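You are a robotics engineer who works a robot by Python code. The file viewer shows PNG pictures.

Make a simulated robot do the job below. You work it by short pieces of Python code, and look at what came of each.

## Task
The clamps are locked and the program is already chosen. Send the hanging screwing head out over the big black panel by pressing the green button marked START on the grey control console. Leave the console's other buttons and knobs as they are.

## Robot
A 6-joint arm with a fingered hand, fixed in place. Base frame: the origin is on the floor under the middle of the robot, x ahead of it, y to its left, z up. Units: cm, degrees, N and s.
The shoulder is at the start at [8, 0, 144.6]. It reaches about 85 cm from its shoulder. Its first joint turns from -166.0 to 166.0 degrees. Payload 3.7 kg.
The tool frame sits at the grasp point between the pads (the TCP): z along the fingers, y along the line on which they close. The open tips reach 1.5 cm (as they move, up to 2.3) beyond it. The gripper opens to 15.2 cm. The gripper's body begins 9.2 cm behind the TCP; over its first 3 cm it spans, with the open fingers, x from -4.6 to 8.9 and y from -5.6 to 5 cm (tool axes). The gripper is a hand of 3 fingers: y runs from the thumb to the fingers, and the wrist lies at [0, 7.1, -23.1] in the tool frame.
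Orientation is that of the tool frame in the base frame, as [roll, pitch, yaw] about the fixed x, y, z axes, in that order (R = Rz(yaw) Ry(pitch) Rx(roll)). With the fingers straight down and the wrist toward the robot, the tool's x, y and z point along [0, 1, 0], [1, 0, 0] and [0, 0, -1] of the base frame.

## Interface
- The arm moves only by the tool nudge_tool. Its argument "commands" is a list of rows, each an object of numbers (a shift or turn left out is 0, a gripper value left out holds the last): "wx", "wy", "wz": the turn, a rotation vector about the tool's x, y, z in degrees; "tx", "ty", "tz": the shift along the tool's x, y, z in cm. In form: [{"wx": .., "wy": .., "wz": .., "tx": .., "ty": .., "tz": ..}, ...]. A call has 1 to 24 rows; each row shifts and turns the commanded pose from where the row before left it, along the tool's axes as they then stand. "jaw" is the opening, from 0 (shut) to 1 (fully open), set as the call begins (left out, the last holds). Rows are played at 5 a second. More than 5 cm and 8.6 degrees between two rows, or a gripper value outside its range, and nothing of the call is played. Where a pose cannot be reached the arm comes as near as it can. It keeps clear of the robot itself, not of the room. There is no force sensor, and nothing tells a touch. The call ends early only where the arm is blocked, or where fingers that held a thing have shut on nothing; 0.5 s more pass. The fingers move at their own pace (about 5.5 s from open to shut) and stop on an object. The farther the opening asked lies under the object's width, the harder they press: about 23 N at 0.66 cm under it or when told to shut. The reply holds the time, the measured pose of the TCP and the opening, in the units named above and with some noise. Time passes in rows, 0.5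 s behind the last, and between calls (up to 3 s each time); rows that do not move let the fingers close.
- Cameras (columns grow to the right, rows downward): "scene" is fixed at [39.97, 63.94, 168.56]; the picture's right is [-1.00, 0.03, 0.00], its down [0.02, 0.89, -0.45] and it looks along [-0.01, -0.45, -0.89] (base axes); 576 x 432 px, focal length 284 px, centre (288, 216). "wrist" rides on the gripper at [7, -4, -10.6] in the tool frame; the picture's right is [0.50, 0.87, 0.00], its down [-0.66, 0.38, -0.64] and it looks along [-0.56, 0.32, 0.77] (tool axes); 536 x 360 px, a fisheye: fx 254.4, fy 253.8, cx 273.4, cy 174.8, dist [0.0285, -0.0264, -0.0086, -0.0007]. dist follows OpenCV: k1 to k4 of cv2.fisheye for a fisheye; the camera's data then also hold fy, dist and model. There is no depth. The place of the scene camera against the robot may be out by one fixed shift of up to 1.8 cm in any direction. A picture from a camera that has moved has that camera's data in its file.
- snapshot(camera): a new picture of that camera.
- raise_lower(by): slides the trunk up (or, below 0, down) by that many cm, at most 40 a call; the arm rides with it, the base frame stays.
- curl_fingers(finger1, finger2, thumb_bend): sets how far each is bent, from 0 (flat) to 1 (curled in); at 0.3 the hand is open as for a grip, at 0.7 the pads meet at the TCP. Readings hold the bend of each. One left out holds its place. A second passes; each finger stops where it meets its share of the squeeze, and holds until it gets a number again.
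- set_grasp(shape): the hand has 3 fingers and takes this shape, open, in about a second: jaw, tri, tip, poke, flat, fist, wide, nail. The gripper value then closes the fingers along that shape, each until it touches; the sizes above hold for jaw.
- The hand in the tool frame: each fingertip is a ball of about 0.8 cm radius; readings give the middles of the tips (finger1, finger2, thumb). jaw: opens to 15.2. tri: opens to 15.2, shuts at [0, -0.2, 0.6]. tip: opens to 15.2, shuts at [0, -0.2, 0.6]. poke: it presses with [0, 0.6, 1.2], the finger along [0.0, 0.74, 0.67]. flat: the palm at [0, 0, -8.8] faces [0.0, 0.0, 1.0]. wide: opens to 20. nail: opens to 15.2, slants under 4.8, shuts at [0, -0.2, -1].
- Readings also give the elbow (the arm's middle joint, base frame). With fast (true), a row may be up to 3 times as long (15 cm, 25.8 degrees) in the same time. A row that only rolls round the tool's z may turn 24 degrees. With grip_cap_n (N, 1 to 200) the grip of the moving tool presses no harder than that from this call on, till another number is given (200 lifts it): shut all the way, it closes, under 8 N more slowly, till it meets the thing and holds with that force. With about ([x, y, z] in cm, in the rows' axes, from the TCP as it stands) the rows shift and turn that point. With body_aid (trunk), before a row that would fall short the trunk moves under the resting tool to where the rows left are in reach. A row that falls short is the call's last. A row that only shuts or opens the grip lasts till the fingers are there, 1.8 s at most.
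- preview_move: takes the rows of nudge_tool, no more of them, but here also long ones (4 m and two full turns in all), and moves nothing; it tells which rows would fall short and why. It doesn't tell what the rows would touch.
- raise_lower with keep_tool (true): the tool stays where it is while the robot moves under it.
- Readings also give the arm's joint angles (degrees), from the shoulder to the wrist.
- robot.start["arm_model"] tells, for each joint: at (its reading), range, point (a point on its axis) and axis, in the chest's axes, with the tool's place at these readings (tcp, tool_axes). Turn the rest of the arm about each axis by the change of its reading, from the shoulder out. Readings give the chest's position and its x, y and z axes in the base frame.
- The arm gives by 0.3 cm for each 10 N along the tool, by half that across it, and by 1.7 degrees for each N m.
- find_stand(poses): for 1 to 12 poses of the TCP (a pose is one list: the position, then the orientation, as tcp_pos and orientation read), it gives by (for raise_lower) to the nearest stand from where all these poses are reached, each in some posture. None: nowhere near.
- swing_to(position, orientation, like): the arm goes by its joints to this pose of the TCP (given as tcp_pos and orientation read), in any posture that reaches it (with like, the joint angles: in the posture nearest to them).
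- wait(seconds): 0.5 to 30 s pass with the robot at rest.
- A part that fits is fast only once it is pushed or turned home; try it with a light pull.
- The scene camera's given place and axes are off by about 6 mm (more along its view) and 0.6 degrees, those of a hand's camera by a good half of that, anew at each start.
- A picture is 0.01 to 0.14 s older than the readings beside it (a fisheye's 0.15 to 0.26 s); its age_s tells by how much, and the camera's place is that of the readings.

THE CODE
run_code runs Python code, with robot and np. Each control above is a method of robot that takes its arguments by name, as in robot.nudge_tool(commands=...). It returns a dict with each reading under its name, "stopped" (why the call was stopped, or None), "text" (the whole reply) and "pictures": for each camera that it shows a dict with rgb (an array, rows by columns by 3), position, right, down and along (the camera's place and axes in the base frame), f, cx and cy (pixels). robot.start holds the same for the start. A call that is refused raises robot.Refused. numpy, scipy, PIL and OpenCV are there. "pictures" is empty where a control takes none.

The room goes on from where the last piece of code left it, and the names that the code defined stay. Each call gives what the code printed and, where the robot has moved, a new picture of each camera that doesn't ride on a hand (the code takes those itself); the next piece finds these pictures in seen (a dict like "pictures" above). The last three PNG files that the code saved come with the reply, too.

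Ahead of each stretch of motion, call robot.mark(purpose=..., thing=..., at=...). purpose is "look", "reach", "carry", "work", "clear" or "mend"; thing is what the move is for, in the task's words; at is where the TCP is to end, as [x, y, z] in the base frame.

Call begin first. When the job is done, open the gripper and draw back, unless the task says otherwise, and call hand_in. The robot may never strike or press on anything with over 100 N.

Request:
begin()

```text
The code runs in /workdir/runs/start0.
t: 0.0
tcp_pos: [53.24, -7.2, 92.31]
orientation: [-180.0, 0.0, 90.0]
finger_gap: 15.19
shape: jaw
bend: [0.3, 0.3, 0.3]
fingertips: [[7.34, 4.27, 0.61], [-7.33, 4.2, 0.65], [0.02, -8.41, 0.65]]
joint angles: [7.8, 49.8, 0.0, 25.7, -5.6, -115.2, -8.4]
elbow: [36.07, -3.99, 125.26]
trunk travel left (down, up): [-80.6, 3.4]
chest position: [-0.02, -0.01, 144.56]
chest axes: [[1.0, 0.0, 0.0], [0.0, 1.0, 0.0], [0.0, 0.0, 1.0]]
at 0 s; pictures: scene
```

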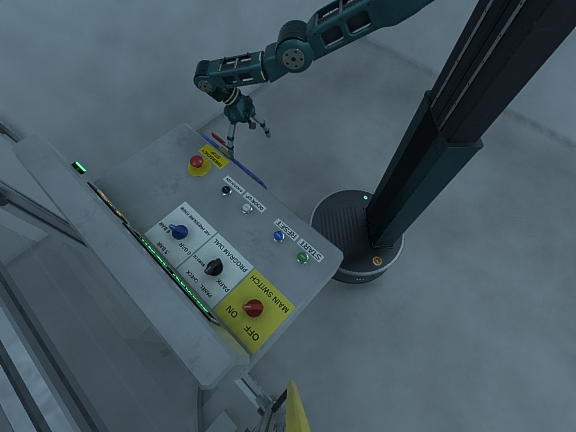

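```python
from PIL import Image
import json
s=robot.start
print({k:v for k,v in s.items() if k not in('pictures',)})
a=robot.snapshot(camera='scene'); b=robot.snapshot(camera='wrist')
sc=a['pictures']['scene']; wr=b['pictures']['wrist']
for p in (sc,wr): print({k:v for k,v in p.items() if k!='rgb'})
Image.fromarray(sc['rgb']).resize((1728,1296),Image.LANCZOS).save('sc.png')
Image.fromarray(sc['rgb']).crop((200,170,360,300)).resize((1280,1040),Image.BICUBIC).save('sc_crop.png')
Image.fromarray(wr['rgb']).resize((1608,1080),Image.LANCZOS).save('wr.png')
```

```text
{'stopped': None, 'text': 't: 0.0\ntcp_pos: [53.24, -7.2, 92.31]\norientation: [-180.0, 0.0, 90.0]\nfinger_gap: 15.19\nshape: jaw\nbend: [0.3, 0.3, 0.3]\nfingertips: [[7.34, 4.27, 0.61], [-7.33, 4.2, 0.65], [0.02, -8.41, 0.65]]\njoint angles: [7.8, 49.8, 0.0, 25.7, -5.6, -115.2, -8.4]\nelbow: [36.07, -3.99, 125.26]\ntrunk travel left (down, up): [-80.6, 3.4]\nchest position: [-0.02, -0.01, 144.56]\nchest axes: [[1.0, 0.0, 0.0], [0.0, 1.0, 0.0], [0.0, 0.0, 1.0]]', 't': 0.0, 'tcp_pos': [53.24, -7.2, 92.31], 'orientation': [-180.0, 0.0, 90.0], 'finger_gap': 15.19, 'shape': 'jaw', 'bend': [0.3, 0.3, 0.3], 'fingertips': [[7.34, 4.27, 0.61], [-7.33, 4.2, 0.65], [0.02, -8.41, 0.65]], 'joint angles': [7.8, 49.8, 0.0, 25.7, -5.6, -115.2, -8.4], 'elbow': [36.07, -3.99, 125.26], 'trunk travel left (down, up)': [-80.6, 3.4], 'chest position': [-0.02, -0.01, 144.56], 'chest axes': [[1.0, 0.0, 0.0], [0.0, 1.0, 0.0], [0.0, 0.0, 1.0]], 'arm_model': {'at': [7.85, 49.83, 0.0, 25.7, -5.57, -115.17, -8.4], 'range': [[-164.0, 164.0], [-66.0, 124.0], [0.0, 0.0], [2.0, 147.0], [-164.0, 164.0], [-115.0, 55.0], [-172.0, 172.0]], 'point': [[7.99, 0.0, 9.83], [7.99, 0.0, 0.01], [15.74, -1.07, -6.6], [36.07, -3.87, -19.33], [43.24, -4.86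, -24.81], [60.31, -7.21, -29.26], [55.81, -7.21, -34.62]], 'axis': [[0.0, 0.0, -1.0], [-0.1366, -0.9906, 0.0], [0.0, 0.0, 0.0], [-0.1366, -0.9906, 0.0], [0.9592, -0.1322, -0.2497], [-0.1119, -0.9893, 0.094], [-0.6428, 0.0, -0.7661]], 'slides': [False, False, False, False, False, False, False], 'tcp': [53.24, -7.21, -52.32], 'tool_axes': [[0.0, 1.0, -0.0001], [1.0, 0.0, 0.0], [0.0, -0.0001, -1.0]]}}
{'position': array([ 39.97,  63.94, 168.56]), 'right': array([-0.9997,  0.0254,  0.    ]), 'down': array([ 0.0227,  0.8945, -0.4465]), 'along': array([-0.0113, -0.4463, -0.8948]), 'f': 284.4, 'cx': 288.0, 'cy': 216.0, 'age_s': 0.039}
{'position': array([ 49.29,  -0.24, 102.91]), 'right': array([8.66e-01, 5.00e-01, 8.00e-04]), 'down': array([ 0.3819, -0.6625,  0.6444]), 'along': array([ 0.3227, -0.5578, -0.7647]), 'f': 254.4, 'cx': 273.4, 'cy': 174.8, 'fy': 253.8, 'dist': array([ 0.0285, -0.0264, -0.0086, -0.0007]), 'model': 'fisheye', 'age_s': 0.193}
at 0 s; pictures: sc.png, sc_crop.png, wr.png
```

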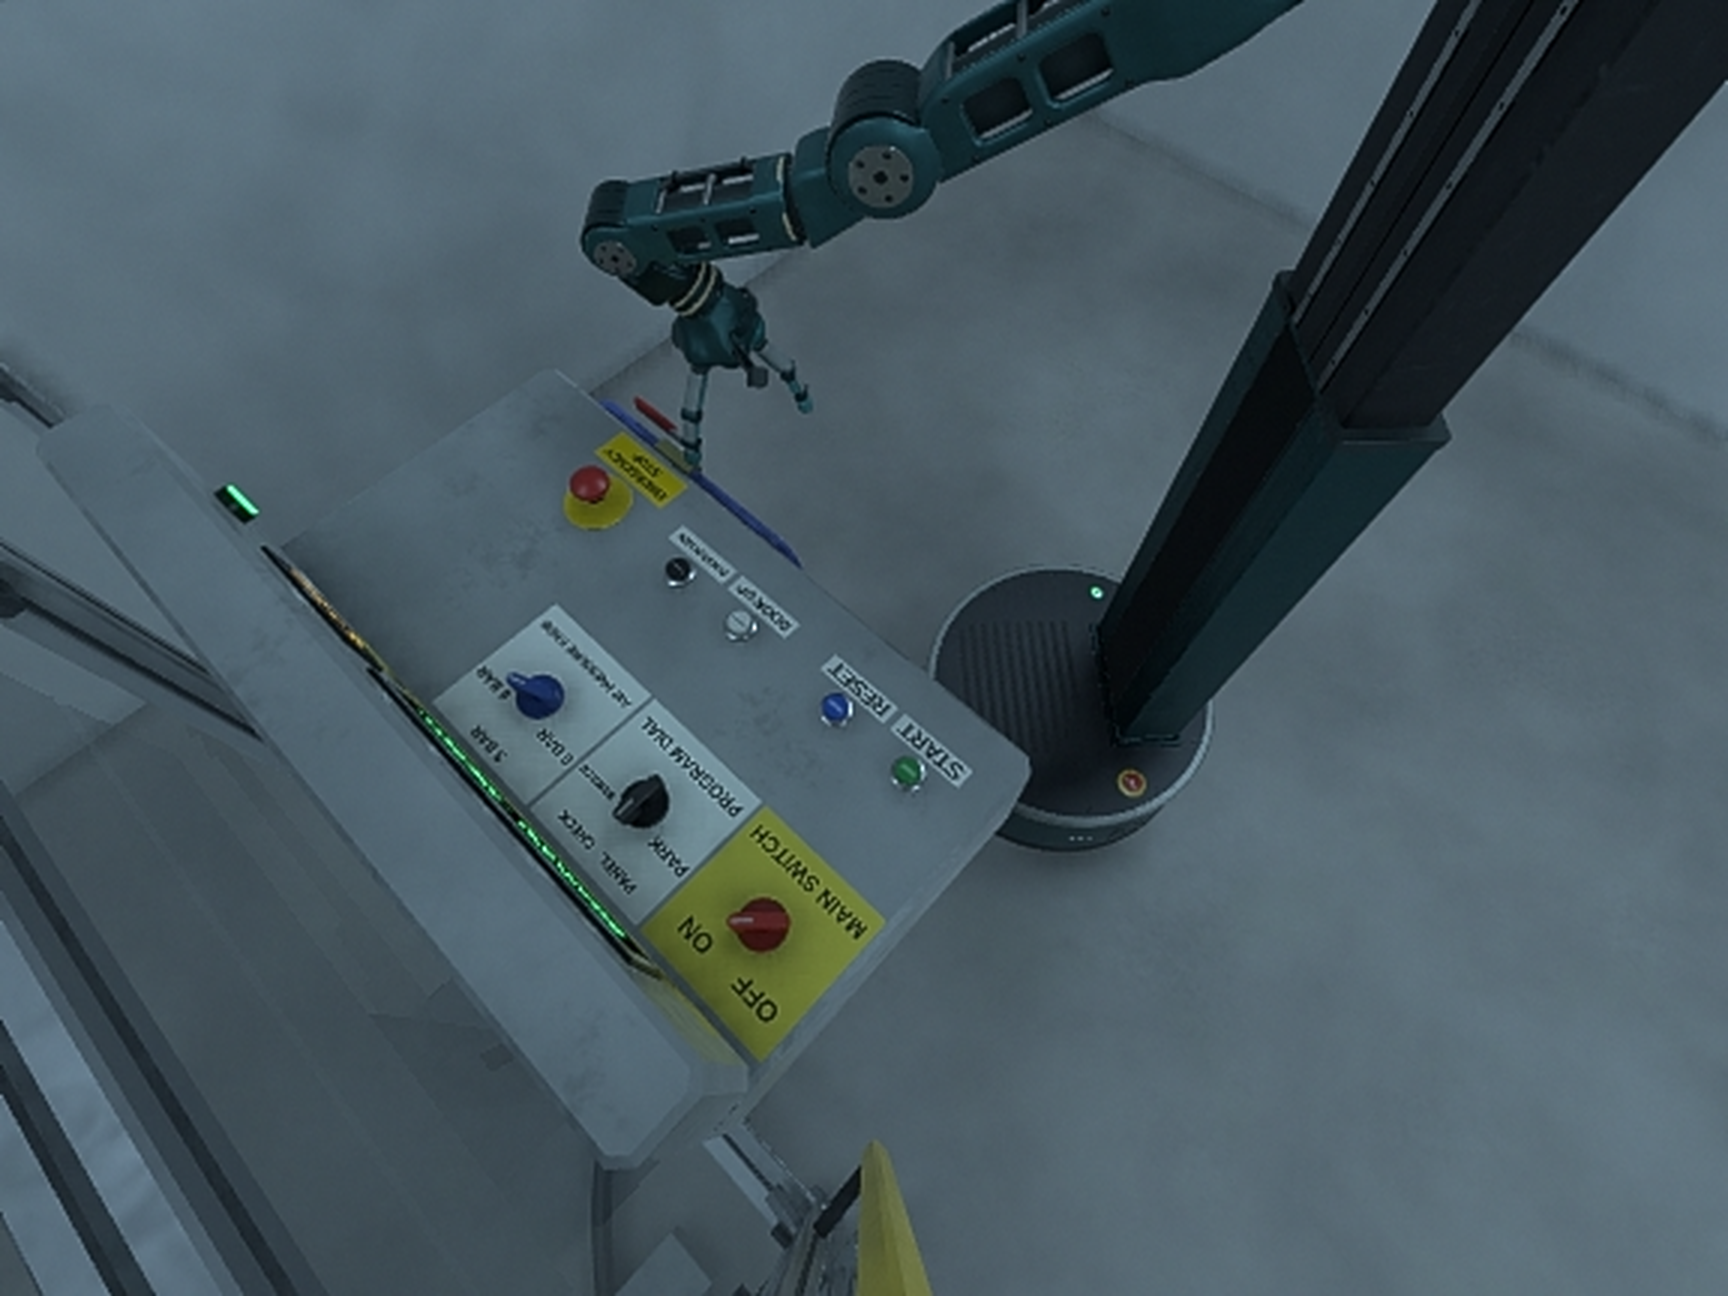

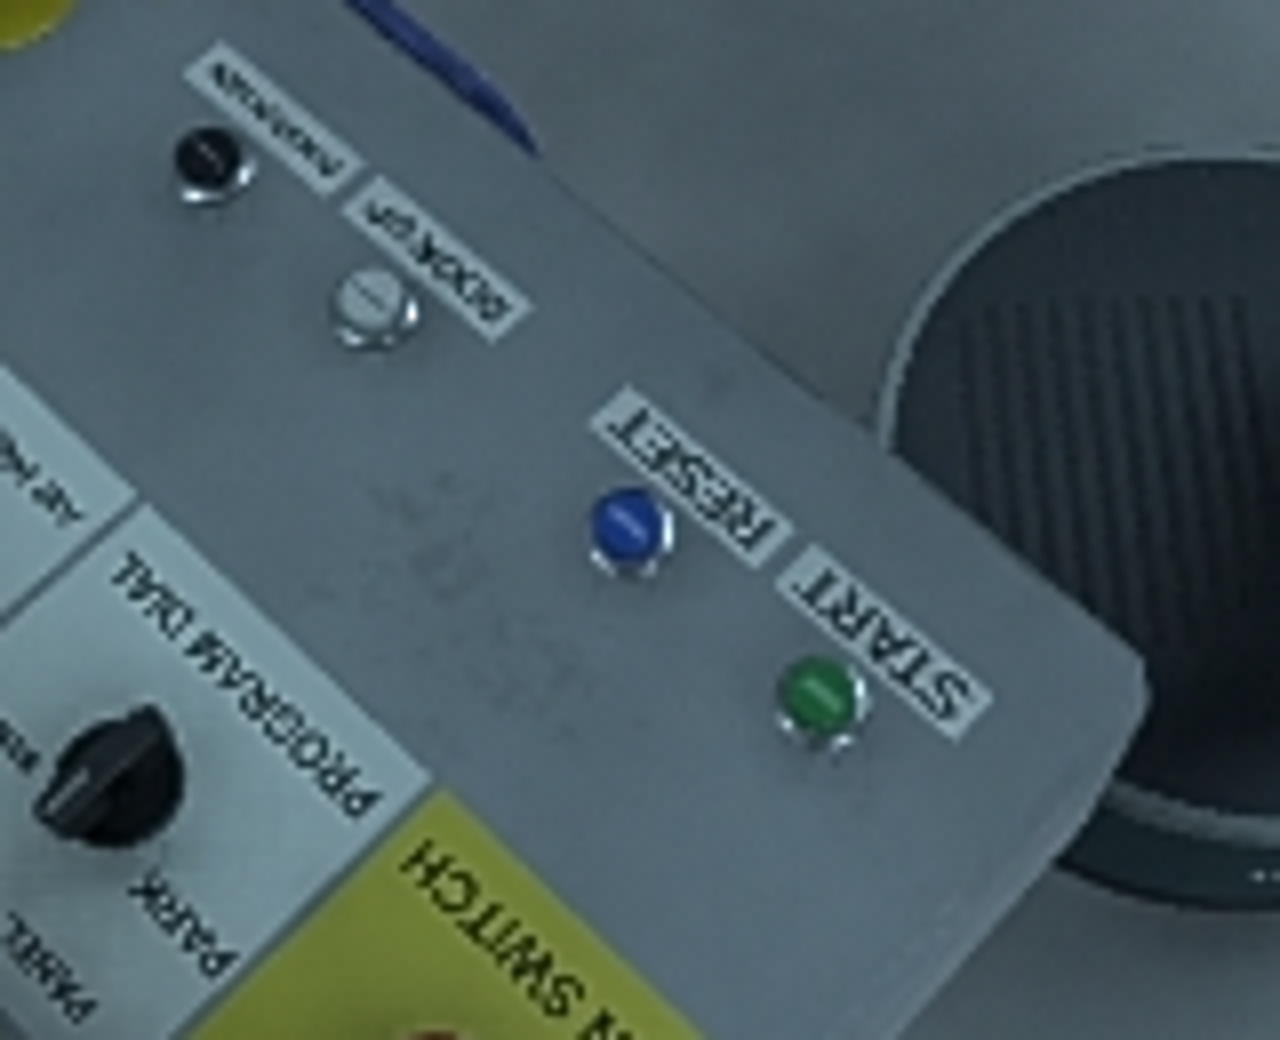

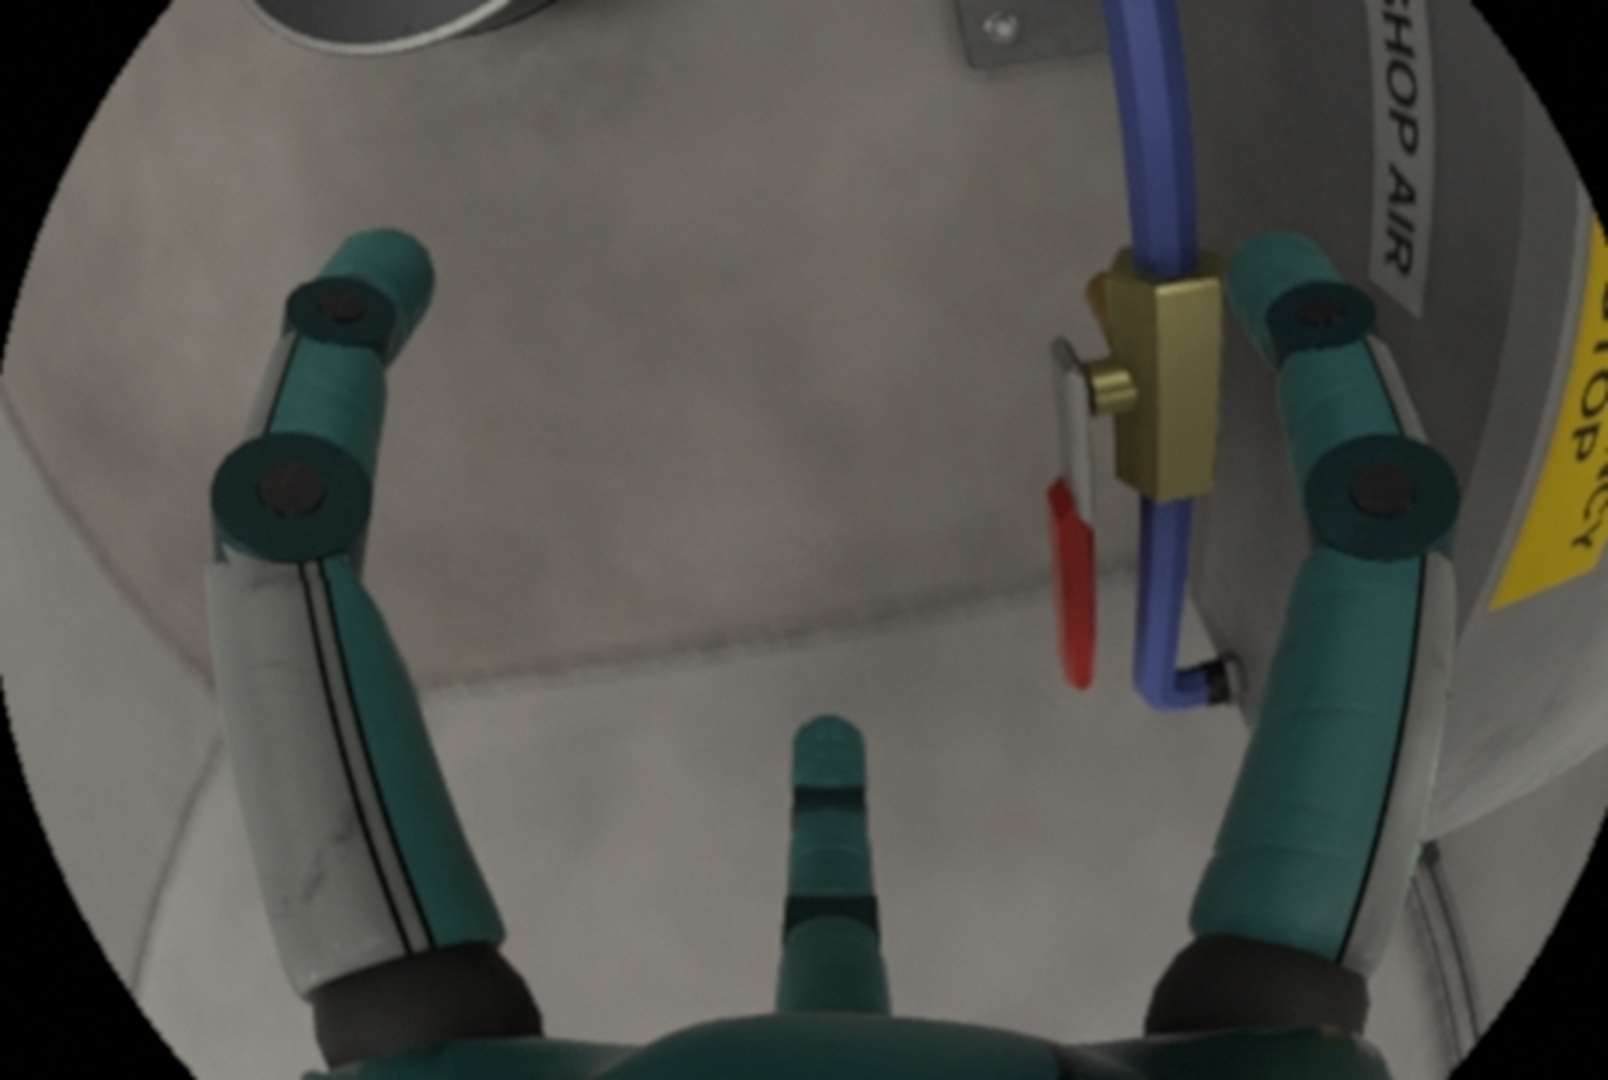

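```python
import cv2
from scipy.spatial.transform import Rotation as Rot
np.set_printoptions(precision=3,suppress=True)
def ray(p,u,v):
    if p.get('model')=='fisheye':
        K=np.array([[p['f'],0,p['cx']],[0,p['fy'],p['cy']],[0,0,1.]])
        x,y=cv2.fisheye.undistortPoints(np.array([[[u,v]]],float),K,np.array(p['dist'],float))[0,0]
    else: x,y=(u-p['cx'])/p['f'],(v-p['cy'])/p['f']
    d=x*np.array(p['right'])+y*np.array(p['down'])+np.array(p['along'])
    return np.array(p['position'],float),d/np.linalg.norm(d)
def proj(p,P):
    q=np.array(P,float)-p['position']; c=np.array([q@p['right'],q@p['down'],q@p['along']])
    if p.get('model')=='fisheye':
        r=np.hypot(c[0],c[1]); th=np.arctan2(r,c[2]); k=p['dist']
        td=th*(1+k[0]*th**2+k[1]*th**4+k[2]*th**6+k[3]*th**8)
        return np.array([p['cx']+p['f']*td*c[0]/r,p['cy']+p['fy']*td*c[1]/r])
    return np.array([p['cx']+p['f']*c[0]/c[2],p['cy']+p['f']*c[1]/c[2]])
def tri(rs):
    A=np.zeros((3,3));b=np.zeros(3)
    for o,d in rs:
        M=np.eye(3)-np.outer(d,d);A+=M;b+=M@o
    P=np.linalg.solve(A,b)
    return P,[float(np.linalg.norm(np.cross(P-o,d))) for o,d in rs]
print('label corner',tri([ray(sc,624/3,432/3),ray(wr,1490/3,610/3)]))
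print('lever end',tri([ray(sc,637/3,400/3),ray(wr,1080/3,688/3)]))
R0=Rot.from_euler('xyz',s['orientation'],degrees=True).as_matrix()
for t in s['fingertips']:
    P=s['tcp_pos']+R0@np.array(t); print(P,proj(sc,P)*3,proj(wr,P)*3)
# average several frames
fr=[robot.snapshot(camera='scene')['pictures']['scene']['rgb'].astype(float) for i in range(8)]
sc0=np.mean(fr,0)
im=Image.fromarray(np.clip(sc0*1.6,0,255).astype(np.uint8))
im.crop((130,190,310,370)).resize((1440,1440),Image.BICUBIC).save('c1.png')
im.crop((170,110,350,290)).resize((1440,1440),Image.BICUBIC).save('c2.png')
```

```text
label corner (array([65.033, -0.528, 95.172]), [0.5078897366967441, 0.5078897366967428])
lever end (array([ 66.385, -12.341,  87.709]), [0.675455600786586, 0.6754556007865964])
[57.51  0.14 91.7 ] [695.6   451.488] [1254.019  267.3  ]
[ 57.44 -14.53  91.66] [703.806 356.072] [816.467 730.94 ]
[44.83 -7.18 91.66] [807.415 400.344] [385.147 266.927]
at 0 s; pictures: c1.png, c2.png
```

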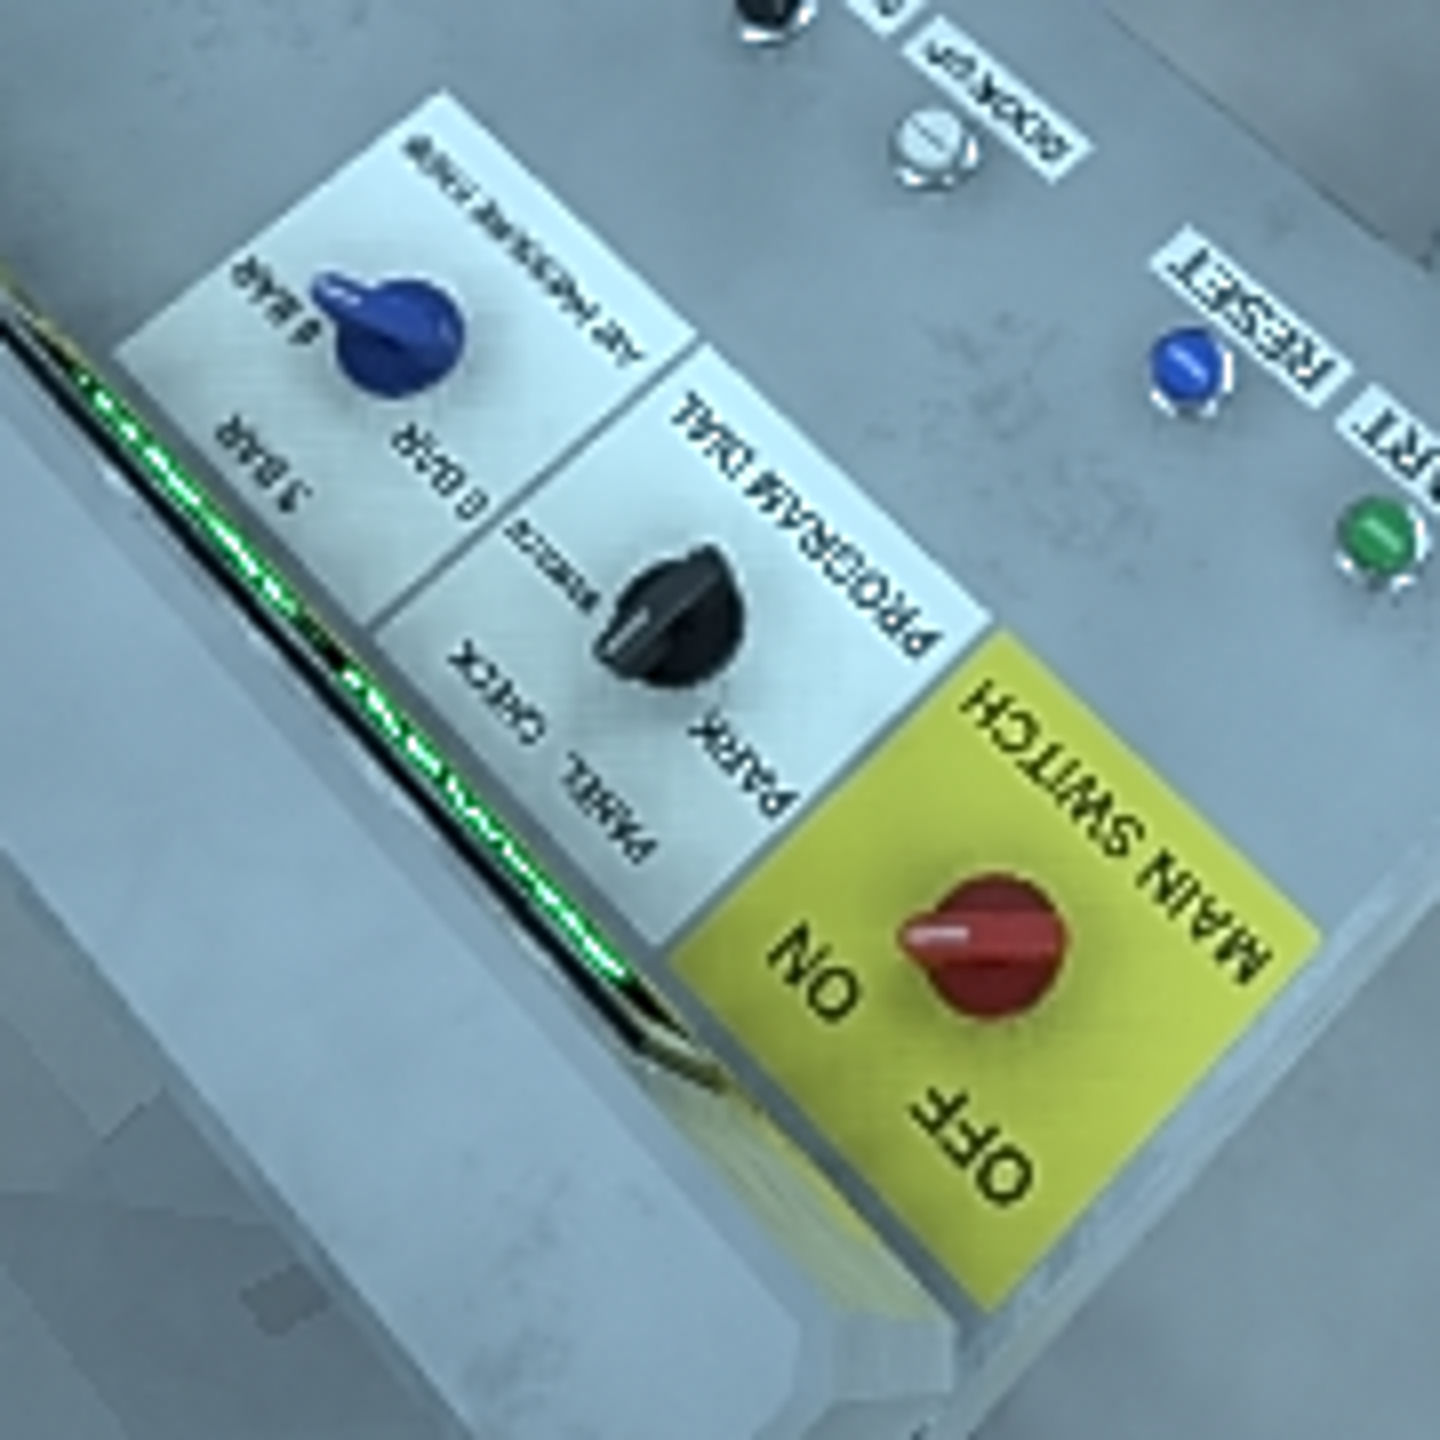

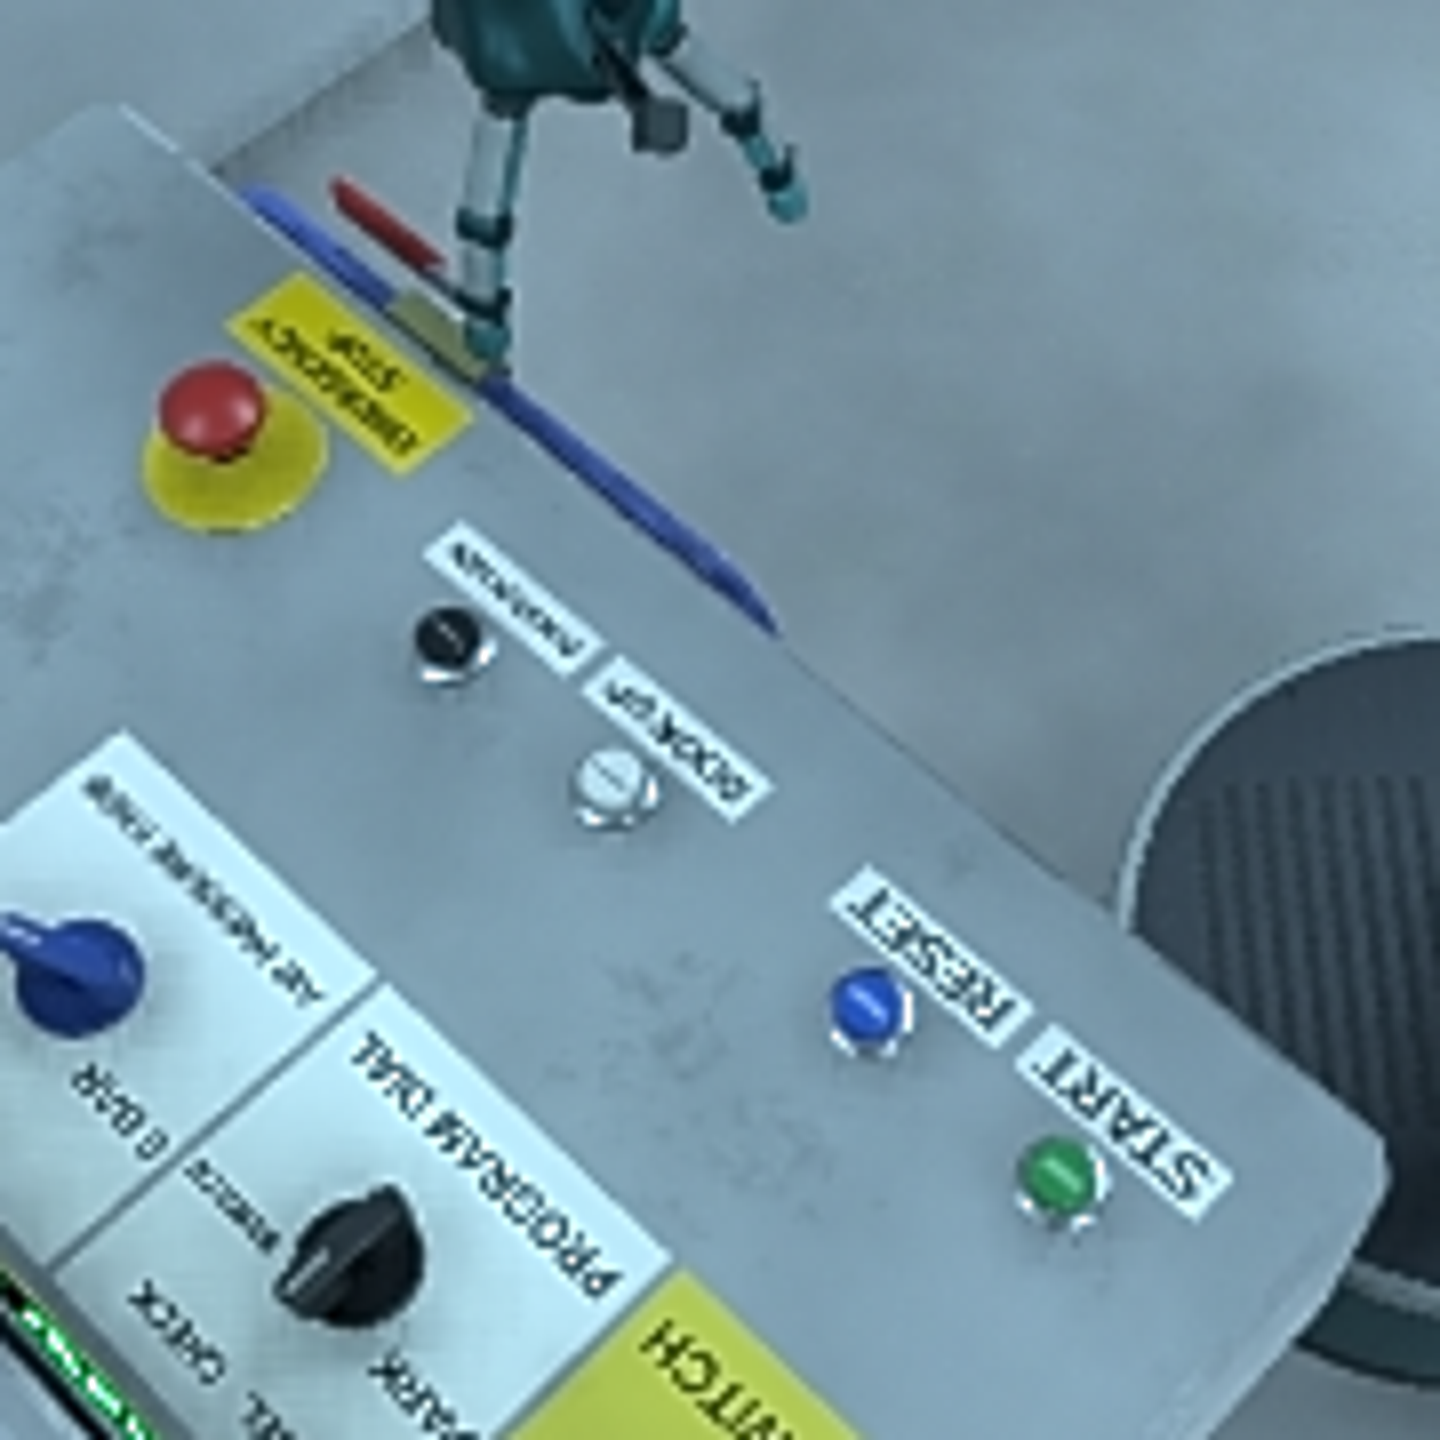

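```python
def c1(u,v): return ray(sc,130+u/8,190+v/8)[1]
def c2(u,v): return ray(sc,170+u/8,110+v/8)[1]
def unit(v): v=np.array(v,float); return v/np.linalg.norm(v)
L1=[(c1(443,90),c1(1322,938)),(c1(113,352),c1(990,1312)),(c2(459,520),c2(1234,1182)),(c2(423,555),c2(1198,1222))]
L2=[(c1(443,90),c1(113,352)),(c1(1322,938),c1(990,1312)),(c1(1002,628),c1(667,962)),(c1(697,332),c1(367,626))]
def vp(L):
    N=np.array([unit(np.cross(a,b)) for a,b in L]); return np.linalg.svd(N)[2][-1]
e1=vp(L1);e2=vp(L2);print(e1,e2,e1@e2,unit(np.cross(e1,e2)))
def onz(r,z): o,d=r; return o+d*(z-o[2])/d[2]
o=sc['position']
for nm,d in dict(a=c1(443,90),b=c1(1322,938),c=c1(990,1312),d=c1(113,352),start=c2(1060,1176),reset=c2(868,1004),cornerL=c2(1385,1140),cornerR=c2(122,103),estop=c2(235,460)).items(): print(nm,onz((o,d),95.2))
```

```text
[-0.712  0.702  0.003] [-0.699 -0.715  0.001] -0.003423200913986237 [ 0.003 -0.002  1.   ]
a [69.281 21.702 95.2  ]
b [37.885 52.728 95.2  ]
c [47.898 62.929 95.2  ]
d [79.38  31.949 95.2  ]
start [35.458 39.768 95.2  ]
reset [41.845 33.355 95.2  ]
cornerL [24.394 38.777 95.2  ]
cornerR [73.529 -9.398 95.2  ]
estop [66.527  9.568 95.2  ]
at 0 s; pictures: none, as the robot has not moved
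```

```python
from scipy.optimize import least_squares
am=s['arm_model']
def fk(q,chestz=144.56):
    Rm=np.eye(3);t=np.zeros(3);pts=[]
    for i in range(7):
        ax=np.array(am['axis'][i]);p=np.array(am['point'][i])
        pts.append(Rm@p+t+[0,0,chestz])
        if np.linalg.norm(ax)<.5: continue
        Ri=Rot.from_rotvec(unit(ax)*np.radians(q[i]-am['at'][i])).as_matrix()
        t=t+Rm@(p-Ri@p);Rm=Rm@Ri
    return Rm@np.array(am['tcp'])+t+[0,0,chestz],Rm@np.array(am['tool_axes']).T,np.array(pts)
def ik(P,R,q0):
    def f(q):
        p,r,_=fk(q); return np.r_[p-P,30*Rot.from_matrix(r@R.T).as_rotvec(),q[2]]
    r=least_squares(f,q0); return r.x,r.cost
def Rt(yaw,tilt):
    return Rot.from_euler('xyz',[180,0,yaw],degrees=True).as_matrix()@Rot.from_rotvec([np.radians(tilt),0,0]).as_matrix()
q0=np.array(am['at'])
for yaw in (60,45,30,15,0,-20):
  for tilt in (0,15,25):
    R=Rt(yaw,tilt)
    print(yaw,tilt,(R@[0,.74,.67]).round(2),[ik(np.array([35.5,40.2,z]),R,q0)[0].round(0) for z in (106,97)])
print(proj(sc,[35.5,40.2,96.5]))
```

```text
60 0 [ 0.64 -0.37 -0.67] [array([ -47.,   40.,    0.,   76.,   45., -117.,   99.]), array([ -47.,   37.,    0.,   62.,   40., -105.,   86.])]
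60 15 [ 0.47 -0.27 -0.84] [array([ -41.,   42.,    0.,   67.,   59., -116.,   95.]), array([ -41.,   41.,    0.,   48.,   53., -105.,   78.])]
60 25 [ 0.34 -0.19 -0.92] [array([ -38.,   44.,    0.,   57.,   67., -115.,   91.]), array([ -38.,   49.,   -0.,   27.,   60., -103.,   67.])]
45 0 [ 0.52 -0.52 -0.67] [array([ -47.,   37.,   -0.,   82.,   43., -110.,  111.]), array([-47.,  33.,  -0.,  69.,  40., -98., 100.])]
45 15 [ 0.38 -0.38 -0.84] [array([ -40.,   36.,   -0.,   79.,   59., -107.,  108.]), array([-40.,  33.,   0.,  63.,  55., -97.,  93.])]
45 25 [ 0.27 -0.27 -0.92] [array([ -36.,   35.,    0.,   74.,   68., -105.,  104.]), array([-36.,  35.,   0.,  55.,  65., -98.,  86.])]
30 0 [ 0.37 -0.64 -0.67] [array([ -48.,   34.,   -0.,   88.,   39., -104.,  124.]), array([-48.,  30.,  -0.,  75.,  38., -91., 113.])]
30 15 [ 0.27 -0.47 -0.84] [array([-41.,  30.,   0.,  89.,  54., -98., 120.]), array([-41.,  26.,  -0.,  75.,  54., -88., 106.])]
30 25 [ 0.19 -0.34 -0.92] [array([-36.,  28.,  -0.,  87.,  65., -95., 115.]), array([-36.,  25.,  -0.,  72.,  64., -87.,  99.])]
15 0 [ 0.19 -0.71 -0.67] [array([-49.,  31.,  -0.,  93.,  33., -98., 136.]), array([-49.,  27.,  -0.,  81.,  33., -84., 127.])]
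15 15 [ 0.14 -0.52 -0.84] [array([-42.,  25.,   0.,  98.,  47., -90., 132.]), array([-42.,  21.,  -0.,  85.,  48., -78., 119.])]
15 25 [ 0.1  -0.37 -0.92] [array([-38.,  21.,  -0.,  98.,  57., -84., 126.]), array([-38.,  18.,  -0.,  84.,  60., -75., 111.])]
0 0 [ 0.   -0.74 -0.67] [array([-50.,  29.,  -0.,  97.,  24., -93., 149.]), array([-50.,  24.,   0.,  85.,  25., -77., 142.])]
0 15 [ 0.   -0.54 -0.84] [array([-45.,  21.,  -0., 105.,  36., -82., 145.]), array([-45.,  16.,   0.,  92.,  39., -68., 133.])]
0 25 [ 0.   -0.39 -0.92] [array([-41.,  16.,  -0., 107.,  45., -74., 139.]), array([-41.,  12.,   0.,  93.,  51., -62., 124.])]
-20 0 [-0.25 -0.7  -0.67] [array([-53.,  28.,   0., 100.,  11., -89., 167.]), array([-53.,  22.,   0.,  88.,  11., -72., 163.])]
-20 15 [-0.19 -0.51 -0.84] [array([-51.,  18.,   0., 110.,  16., -75., 164.]), array([-51.,  12.,  -0.,  97.,  19., -58., 158.])]
-20 25 [-0.13 -0.36 -0.92] [array([-49.,  11.,  -0., 114.,  22., -63., 161.]), array([-49.,   6.,  -0., 100.,  27., -46., 151.])]
[302.634 257.029]
at 0 s; pictures: none, as the robot has not moved
```

```python
robot.mark(purpose='reach',thing='green START button',at=[35.5,40.2,103])
r=robot.set_grasp(shape='poke');print(r['text'])
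w1=robot.snapshot(camera='wrist')['pictures']['wrist']
Image.fromarray(w1['rgb']).resize((1072,720),Image.LANCZOS).save('wr.png')
```

```text
t: 1.6
tcp_pos: [53.24, -7.21, 92.32]
orientation: [-180.0, 0.0, 90.0]
finger_gap: 0.0
shape: poke
bend: [0.77, 0.77, 0.93]
fingertips: [[1.6, 0.91, -3.11], [-1.58, 0.89, -3.01], [0.02, 0.43, 0.63]]
joint angles: [7.8, 49.8, 0.0, 25.7, -5.6, -115.2, -8.4]
elbow: [36.07, -3.99, 125.26]
trunk travel left (down, up): [-80.6, 3.4]
chest position: [-0.02, -0.01, 144.56]
chest axes: [[1.0, 0.0, 0.0], [0.0, 1.0, 0.0], [0.0, 0.0, 1.0]]
at 2 s; pictures: scene, wr.png
```

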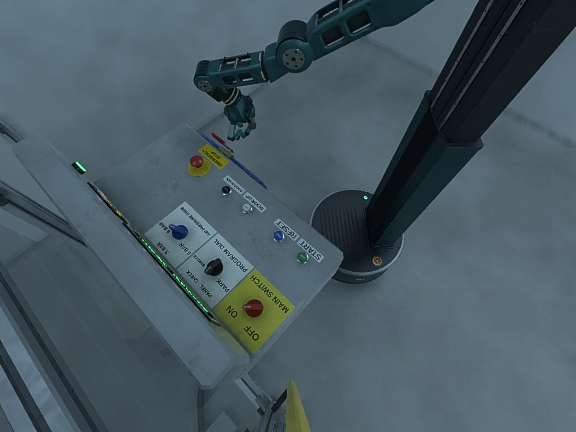

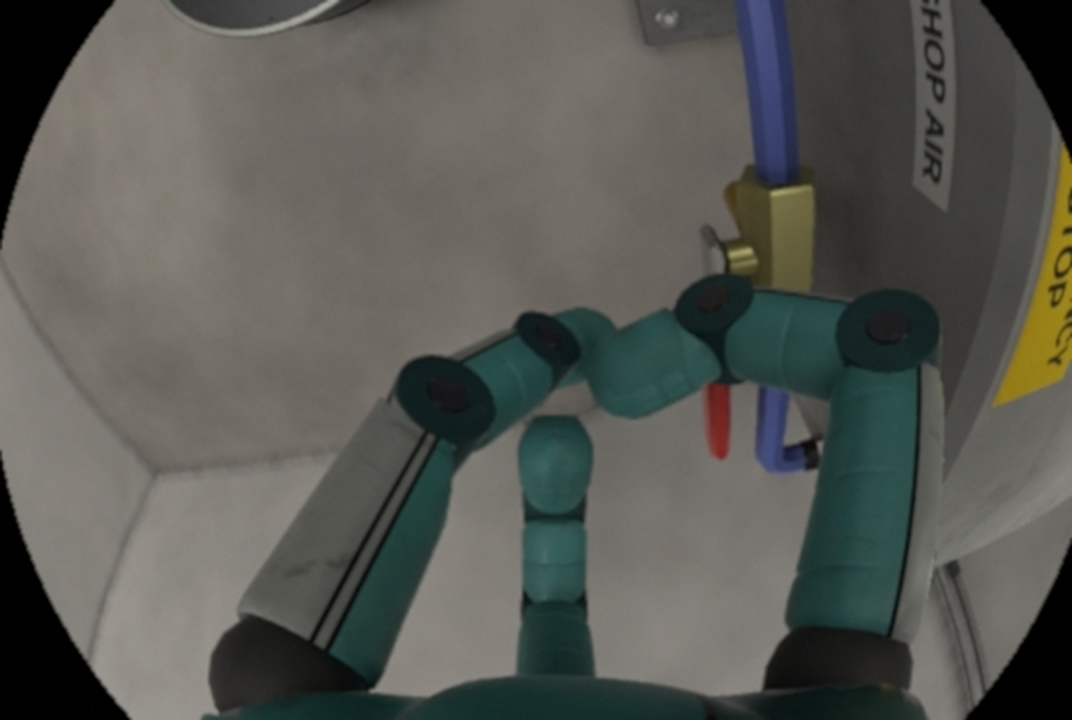

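```python
from scipy.spatial.transform import Slerp
def rows_from(P0,R0,poses):
    out=[];P,R=np.array(P0,float),R0
    for Pn,Rn in poses:
        t=R.T@(Pn-P);w=np.degrees(Rot.from_matrix(R.T@Rn).as_rotvec())
        out.append(dict(tx=float(t[0]),ty=float(t[1]),tz=float(t[2]),wx=float(w[0]),wy=float(w[1]),wz=float(w[2])));P,R=Pn,Rn
    return out
def Rof(r): return Rot.from_euler('xyz',r['orientation'],degrees=True).as_matrix()
Pc=np.array(r['tcp_pos']);Rc=Rof(r)
RP=Rt(45,13)
H=np.array([35.6,39.6,106.0])
B=[Pc,np.array([48,3,104.]),np.array([40,24,109.]),H]
N=18;poses=[];q=q0.copy()
for i in range(1,N+1):
    x=i/N;u=0.45*x+0.55*(3*x*x-2*x**3)
    P=(1-u)**3*B[0]+3*u*(1-u)**2*B[1]+3*u*u*(1-u)*B[2]+u**3*B[3]
    v=1-(1-x)**3
    R=Rt(90-45*v,13*u);poses.append((P,R))
    q,c=ik(P,R,q);print(P.round(1),round(P@[.7,.715,0],1),q.round(0))
rows=rows_from(Pc,Rc,poses)
print([round(np.linalg.norm([a['tx'],a['ty'],a['tz']]),1) for a in rows])
print(robot.preview_move(commands=rows)['text'])
```

```text
[52.8 -6.3 93.3] 32.5 [   8.   46.    0.   36.   -1. -123.   -1.]
[52.1 -5.  94.6] 32.9 [   7.   43.   -0.   46.    5. -129.    8.]
[51.3 -3.3 96.1] 33.6 [   6.   40.    0.   54.   12. -134.   18.]
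[50.4 -1.2 97.7] 34.4 [   5.   37.   -0.   62.   19. -139.   29.]
[49.3  1.3 99.3] 35.4 [   3.   35.    0.   70.   28. -142.   41.]
[ 48.1   4.1 100.8] 36.6 [   0.   33.   -0.   76.   37. -143.   54.]
[ 46.8   7.2 102.3] 37.9 [  -3.   32.   -0.   82.   45. -143.   67.]
[ 45.5  10.6 103.6] 39.4 [  -6.   30.   -0.   87.   52. -141.   79.]
[ 44.1  14.2 104.7] 41.0 [ -10.   30.   -0.   91.   57. -139.   88.]
[ 42.8  17.8 105.5] 42.7 [ -15.   29.   -0.   93.   60. -135.   96.]
[ 41.5  21.4 106.2] 44.3 [ -19.   29.    0.   94.   61. -131.  101.]
[ 40.2  24.9 106.6] 46.0 [ -24.   30.    0.   94.   61. -127.  105.]
[ 39.1  28.2 106.8] 47.6 [ -28.   30.   -0.   93.   61. -123.  108.]
[ 38.1  31.3 106.8] 49.0 [ -31.   31.   -0.   91.   60. -120.  109.]
[ 37.3  34.  106.7] 50.4 [ -35.   32.    0.   88.   59. -116.  110.]
[ 36.6  36.3 106.5] 51.5 [ -37.   33.    0.   86.   58. -113.  110.]
[ 36.   38.2 106.2] 52.5 [ -39.   34.    0.   83.   57. -110.  109.]
[ 35.6  39.6 106. ] 53.2 [ -41.   35.    0.   80.   57. -108.  109.]
[np.float64(1.5), np.float64(1.9), np.float64(2.4), np.float64(2.8), np.float64(3.1), np.float64(3.4), np.float64(3.7), np.float64(3.9), np.float64(4.0), np.float64(4.0), np.float64(3.9), np.float64(3.7), np.float64(3.5), np.float64(3.2), np.float64(2.8), np.float64(2.4), np.float64(2.0), np.float64(1.5)]
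would fall short: row 1, 2, 3, 4, 5, 6, 7, 8, 9, 10, 11, 12, 13, 14, 15, 16, 17, 18 (row 1: joint 5 at its end (1 is at the shoulder); short by 1.3 cm and 6.0 degrees; another posture of the arm reaches the last pose; with body_aid the robot looks for a place from which the rows are in reach)
fingertips at the last pose, as now bent (base frame): [[37.8, 39.6, 108.8], [35.6, 37.3, 108.8], [35.8, 39.4, 105.3]]
at 2 s; pictures: scene
```

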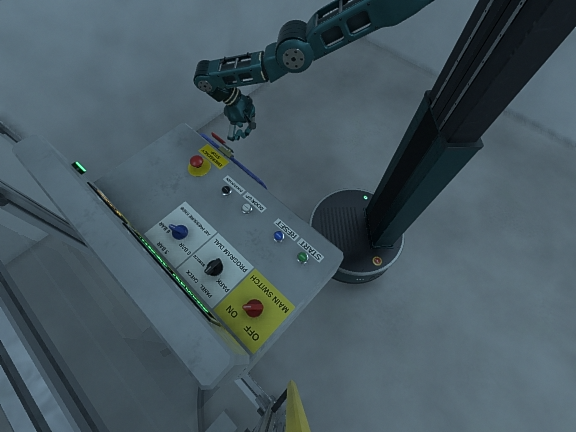

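```python
qH,_=ik(H,RP,q)
def ikpos(P,qw,qi):
    def f(x):
        qq=qw.copy();qq[[0,1,3]]=x;return fk(qq)[0]-P
    x=least_squares(f,qi[[0,1,3]]).x;qq=qw.copy();qq[[0,1,3]]=x;return qq
hand=np.array([[0,.4,1.5],[7,4,-2],[-7,4,-2],[0,-5,-3],[9,-5,-9],[5,5,-9],[-5,5,-9],[-5,-5,-9]])
B=[Pc,np.array([49,3,104.]),np.array([42,25,109.]),H]
N=18;poses=[];q=q0.copy()
for i in range(1,N+1):
    x=i/N;u=0.45*x+0.55*(3*x*x-2*x**3)
    P=(1-u)**3*B[0]+3*u*(1-u)**2*B[1]+3*u*u*(1-u)*B[2]+u**3*B[3]
    qw=q0+(qH-q0)*u; qw[5]=q0[5]+(qH[5]-q0[5])*(1-(1-x)**3)
    q=ikpos(P,qw,q);R=fk(q)[1];R=Rot.from_matrix(R).as_matrix()
    if i==N:R=RP
    poses.append((P,R));hp=P+hand@R.T
    print(P.round(1),R[:,2].round(2),'depth',round((hp@[.7,.715,0]).max(),1),'minz',hp[:,2].min().round(1),q.round(0))
rows=rows_from(Pc,Rc,poses)
print([round(float(np.linalg.norm([a['wx'],a['wy'],a['wz']])),1) for a in rows])
print(robot.preview_move(commands=rows)['text'])
```

```text
[52.9 -6.3 93.3] [-0.05 -0.   -1.  ] depth 40.5 minz 91.8 [   7.   55.    0.   16.   -4. -114.   -5.]
[52.3 -4.9 94.6] [-0.1  -0.01 -0.99] depth 41.2 minz 93.1 [   6.   59.    0.    8.   -1. -113.   -0.]
[51.7 -3.2 96.1] [-0.15 -0.02 -0.99] depth 42.1 minz 94.6 [   4.   64.    0.    1.    2. -112.    5.]
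[50.9 -1.1 97.7] [-0.19 -0.04 -0.98] depth 43.1 minz 96.1 [   2.   67.    0.   -6.    5. -112.   11.]
[49.9  1.4 99.3] [-0.24 -0.06 -0.97] depth 44.5 minz 97.7 [  -1.   71.    0.  -12.    9. -111.   18.]
[ 48.9   4.3 100.8] [-0.28 -0.09 -0.96] depth 46.0 minz 99.3 [  -4.   74.    0.  -16.   13. -110.   26.]
[ 47.7   7.5 102.3] [-0.32 -0.12 -0.94] depth 47.9 minz 100.8 [  -8.   76.    0.  -19.   17. -110.   34.]
[ 46.5  10.9 103.6] [-0.35 -0.16 -0.92] depth 50.3 minz 102.1 [ -12.   77.    0.  -21.   21. -110.   42.]
[ 45.2  14.5 104.7] [-0.39 -0.19 -0.9 ] depth 52.7 minz 103.0 [ -16.   78.    0.  -21.   26. -109.   50.]
[ 43.9  18.2 105.5] [-0.41 -0.21 -0.88] depth 54.9 minz 103.6 [ -21.   78.    0.  -20.   30. -109.   58.]
[ 42.6  21.9 106.2] [-0.44 -0.23 -0.87] depth 57.1 minz 103.9 [ -25.   77.    0.  -17.   35. -109.   67.]
[ 41.3  25.4 106.6] [-0.46 -0.24 -0.85] depth 59.1 minz 104.1 [ -28.   76.    0.  -13.   39. -109.   74.]
[ 40.   28.6 106.8] [-0.48 -0.24 -0.84] depth 60.8 minz 104.2 [ -31.   74.    0.   -7.   43. -108.   82.]
[ 38.9  31.6 106.8] [-0.5  -0.23 -0.84] depth 62.4 minz 104.1 [ -34.   71.    0.   -0.   46. -108.   89.]
[ 37.8  34.3 106.7] [-0.5  -0.21 -0.84] depth 63.6 minz 104.0 [ -36.   68.    0.    7.   50. -108.   95.]
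[ 36.9  36.5 106.5] [-0.5  -0.18 -0.84] depth 64.6 minz 103.9 [ -38.   64.    0.   16.   53. -108.  101.]
[ 36.2  38.3 106.2] [-0.49 -0.15 -0.86] depth 65.2 minz 103.9 [ -40.   59.    0.   26.   55. -108.  105.]
[ 35.6  39.6 106. ] [-0.16  0.16 -0.97] depth 62.3 minz 104.4 [ -41.   54.    0.   38.   57. -108.  109.]
[3.8, 4.0, 4.3, 4.6, 4.7, 4.8, 4.8, 4.6, 4.4, 4.1, 3.7, 3.3, 2.8, 2.4, 2.0, 1.9, 2.5, 27.4]
would fall short: row 4, 5, 6, 7, 8, 9, 10, 11, 12, 13, 14, 15, 16, 17, 18 (row 4: joint 3, 5 at its end (1 is at the shoulder); short by 1.8 cm and 3.0 degrees; another posture of the arm reaches the last pose; with body_aid the robot looks for a place from which the rows are in reach)
fingertips at the last pose, as now bent (base frame): [[37.8, 39.6, 108.8], [35.6, 37.4, 108.8], [35.8, 39.4, 105.3]]
at 2 s; pictures: scene
```

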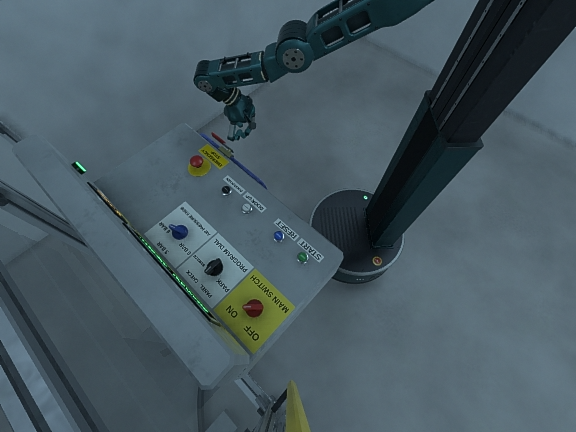

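```python
for u in np.linspace(0,1,7): print(fk(q0+(qH-q0)*u)[0].round(1))
idx=[0,1,3,4,5,6]
def ikp(P,qw,lim):
    def f(x):
        qq=qw.copy();qq[idx]=x;return np.r_[30*(fk(qq)[0]-P),(x-qw[idx])*[1,1,1,1,4,1]]
    x=least_squares(f,np.maximum(qw[idx],[-160,-60,5,-160,lim+.01,-170]),bounds=([-164,-66,3,-164,lim,-172],[164,124,147,164,55,172])).x
    qq=qw.copy();qq[idx]=x;return qq
B=[Pc,np.array([52,2,105.]),np.array([45,25,108.]),H]
N=18;poses=[]
for i in range(1,N+1):
    x=i/N;u=0.45*x+0.55*(3*x*x-2*x**3)
    P=(1-u)**3*B[0]+3*u*(1-u)**2*B[1]+3*u*u*(1-u)*B[2]+u**3*B[3]
    qw=q0+(qH-q0)*u; qw[5]=q0[5]+(qH[5]-q0[5])*(1-(1-x)**3)
    q=ikp(P,qw,-114);R=Rot.from_matrix(fk(q)[1]).as_matrix()
    if i==N:R=RP
    poses.append((P,R));hp=P+hand@R.T
    print(P.round(1),R[:,2].round(2),'depth',round((hp@[.7,.715,0]).max(),1),'minz',hp[:,2].min().round(1),q.round(0))
rows=rows_from(Pc,Rc,poses)
print([round(float(np.linalg.norm([a['wx'],a['wy'],a['wz']])),1) for a in rows])
print(robot.preview_move(commands=rows)['text'])
```

```text
[53.2 -7.2 92.2]
[57.1  0.4 93.2]
[58.3  9.  94.9]
[56.7 17.9 97. ]
[52.2 26.5 99.5]
[ 45.   34.1 102.4]
[ 35.6  39.6 106. ]
[53.1 -6.3 93.4] [-0.04 -0.   -1.  ] depth 40.6 minz 91.9 [   7.   55.    0.   17.   -4. -114.   -6.]
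[52.9 -5.1 94.8] [-0.08 -0.03 -1.  ] depth 41.5 minz 93.3 [   5.   58.    0.   11.   -2. -114.   -0.]
[52.6 -3.5 96.3] [-0.12 -0.07 -0.99] depth 42.5 minz 94.8 [   3.   62.    0.    5.    1. -114.    8.]
[52.1 -1.4 98. ] [-0.17 -0.22 -0.96] depth 44.4 minz 96.5 [  -1.   64.    0.    3.    4. -114.   27.]
[51.5  1.  99.6] [-0.23 -0.35 -0.91] depth 47.2 minz 98.2 [  -6.   65.    0.    3.    8. -114.   46.]
[ 50.8   3.9 101.1] [-0.28 -0.4  -0.87] depth 49.9 minz 99.5 [  -9.   66.    0.    3.   13. -114.   59.]
[ 49.8   7.1 102.5] [-0.33 -0.42 -0.84] depth 52.2 minz 100.6 [ -12.   67.    0.    3.   17. -114.   69.]
[ 48.7  10.5 103.7] [-0.38 -0.4  -0.83] depth 54.3 minz 101.6 [ -15.   68.    0.    3.   22. -114.   76.]
[ 47.5  14.2 104.7] [-0.43 -0.38 -0.82] depth 56.4 minz 102.4 [ -18.   68.    0.    5.   28. -114.   84.]
[ 46.1  17.9 105.4] [ 0.39  0.4  -0.83] depth 49.4 minz 103.0 [  -6.   12.    0.  112.   60. -112.   74.]
[ 44.7  21.6 106. ] [ 0.13  0.48 -0.87] depth 51.7 minz 103.8 [  -8.   19.    0.  102.   70. -112.   89.]
[ 43.2  25.2 106.4] [-0.06  0.44 -0.9 ] depth 55.1 minz 104.8 [ -14.   24.    0.   94.   72. -112.   99.]
[ 41.6  28.5 106.5] [-0.16  0.37 -0.92] depth 57.7 minz 105.0 [ -20.   28.    0.   90.   70. -111.  105.]
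[ 40.2  31.6 106.6] [-0.2   0.3  -0.93] depth 59.6 minz 105.0 [ -26.   30.    0.   87.   67. -111.  108.]
[ 38.8  34.2 106.5] [-0.2   0.24 -0.95] depth 60.8 minz 104.9 [ -31.   32.    0.   84.   64. -110.  110.]
[ 37.5  36.5 106.3] [-0.19  0.2  -0.96] depth 61.6 minz 104.8 [ -35.   33.    0.   83.   61. -110.  110.]
[ 36.4  38.3 106.2] [-0.17  0.18 -0.97] depth 62.0 minz 104.6 [ -38.   35.    0.   81.   59. -109.  109.]
[ 35.6  39.6 106. ] [-0.16  0.16 -0.97] depth 62.3 minz 104.4 [ -41.   35.    0.   80.   57. -108.  109.]
[2.9, 4.2, 5.8, 14.5, 13.9, 9.0, 6.2, 4.2, 4.3, 69.0, 17.7, 12.0, 7.0, 4.7, 3.8, 3.3, 2.8, 2.2]
would fall short: row 10, 11, 12, 13, 14, 15, 16, 17, 18 (row 10: joint 3, 5 at its end (1 is at the shoulder); short by 4.1 cm and 69.0 degrees; another posture of the arm reaches the last pose; with body_aid the robot looks for a place from which the rows are in reach)
fingertips at the last pose, as now bent (base frame): [[37.9, 39.6, 108.8], [35.6, 37.4, 108.8], [35.8, 39.4, 105.3]]
at 2 s; pictures: scene
```

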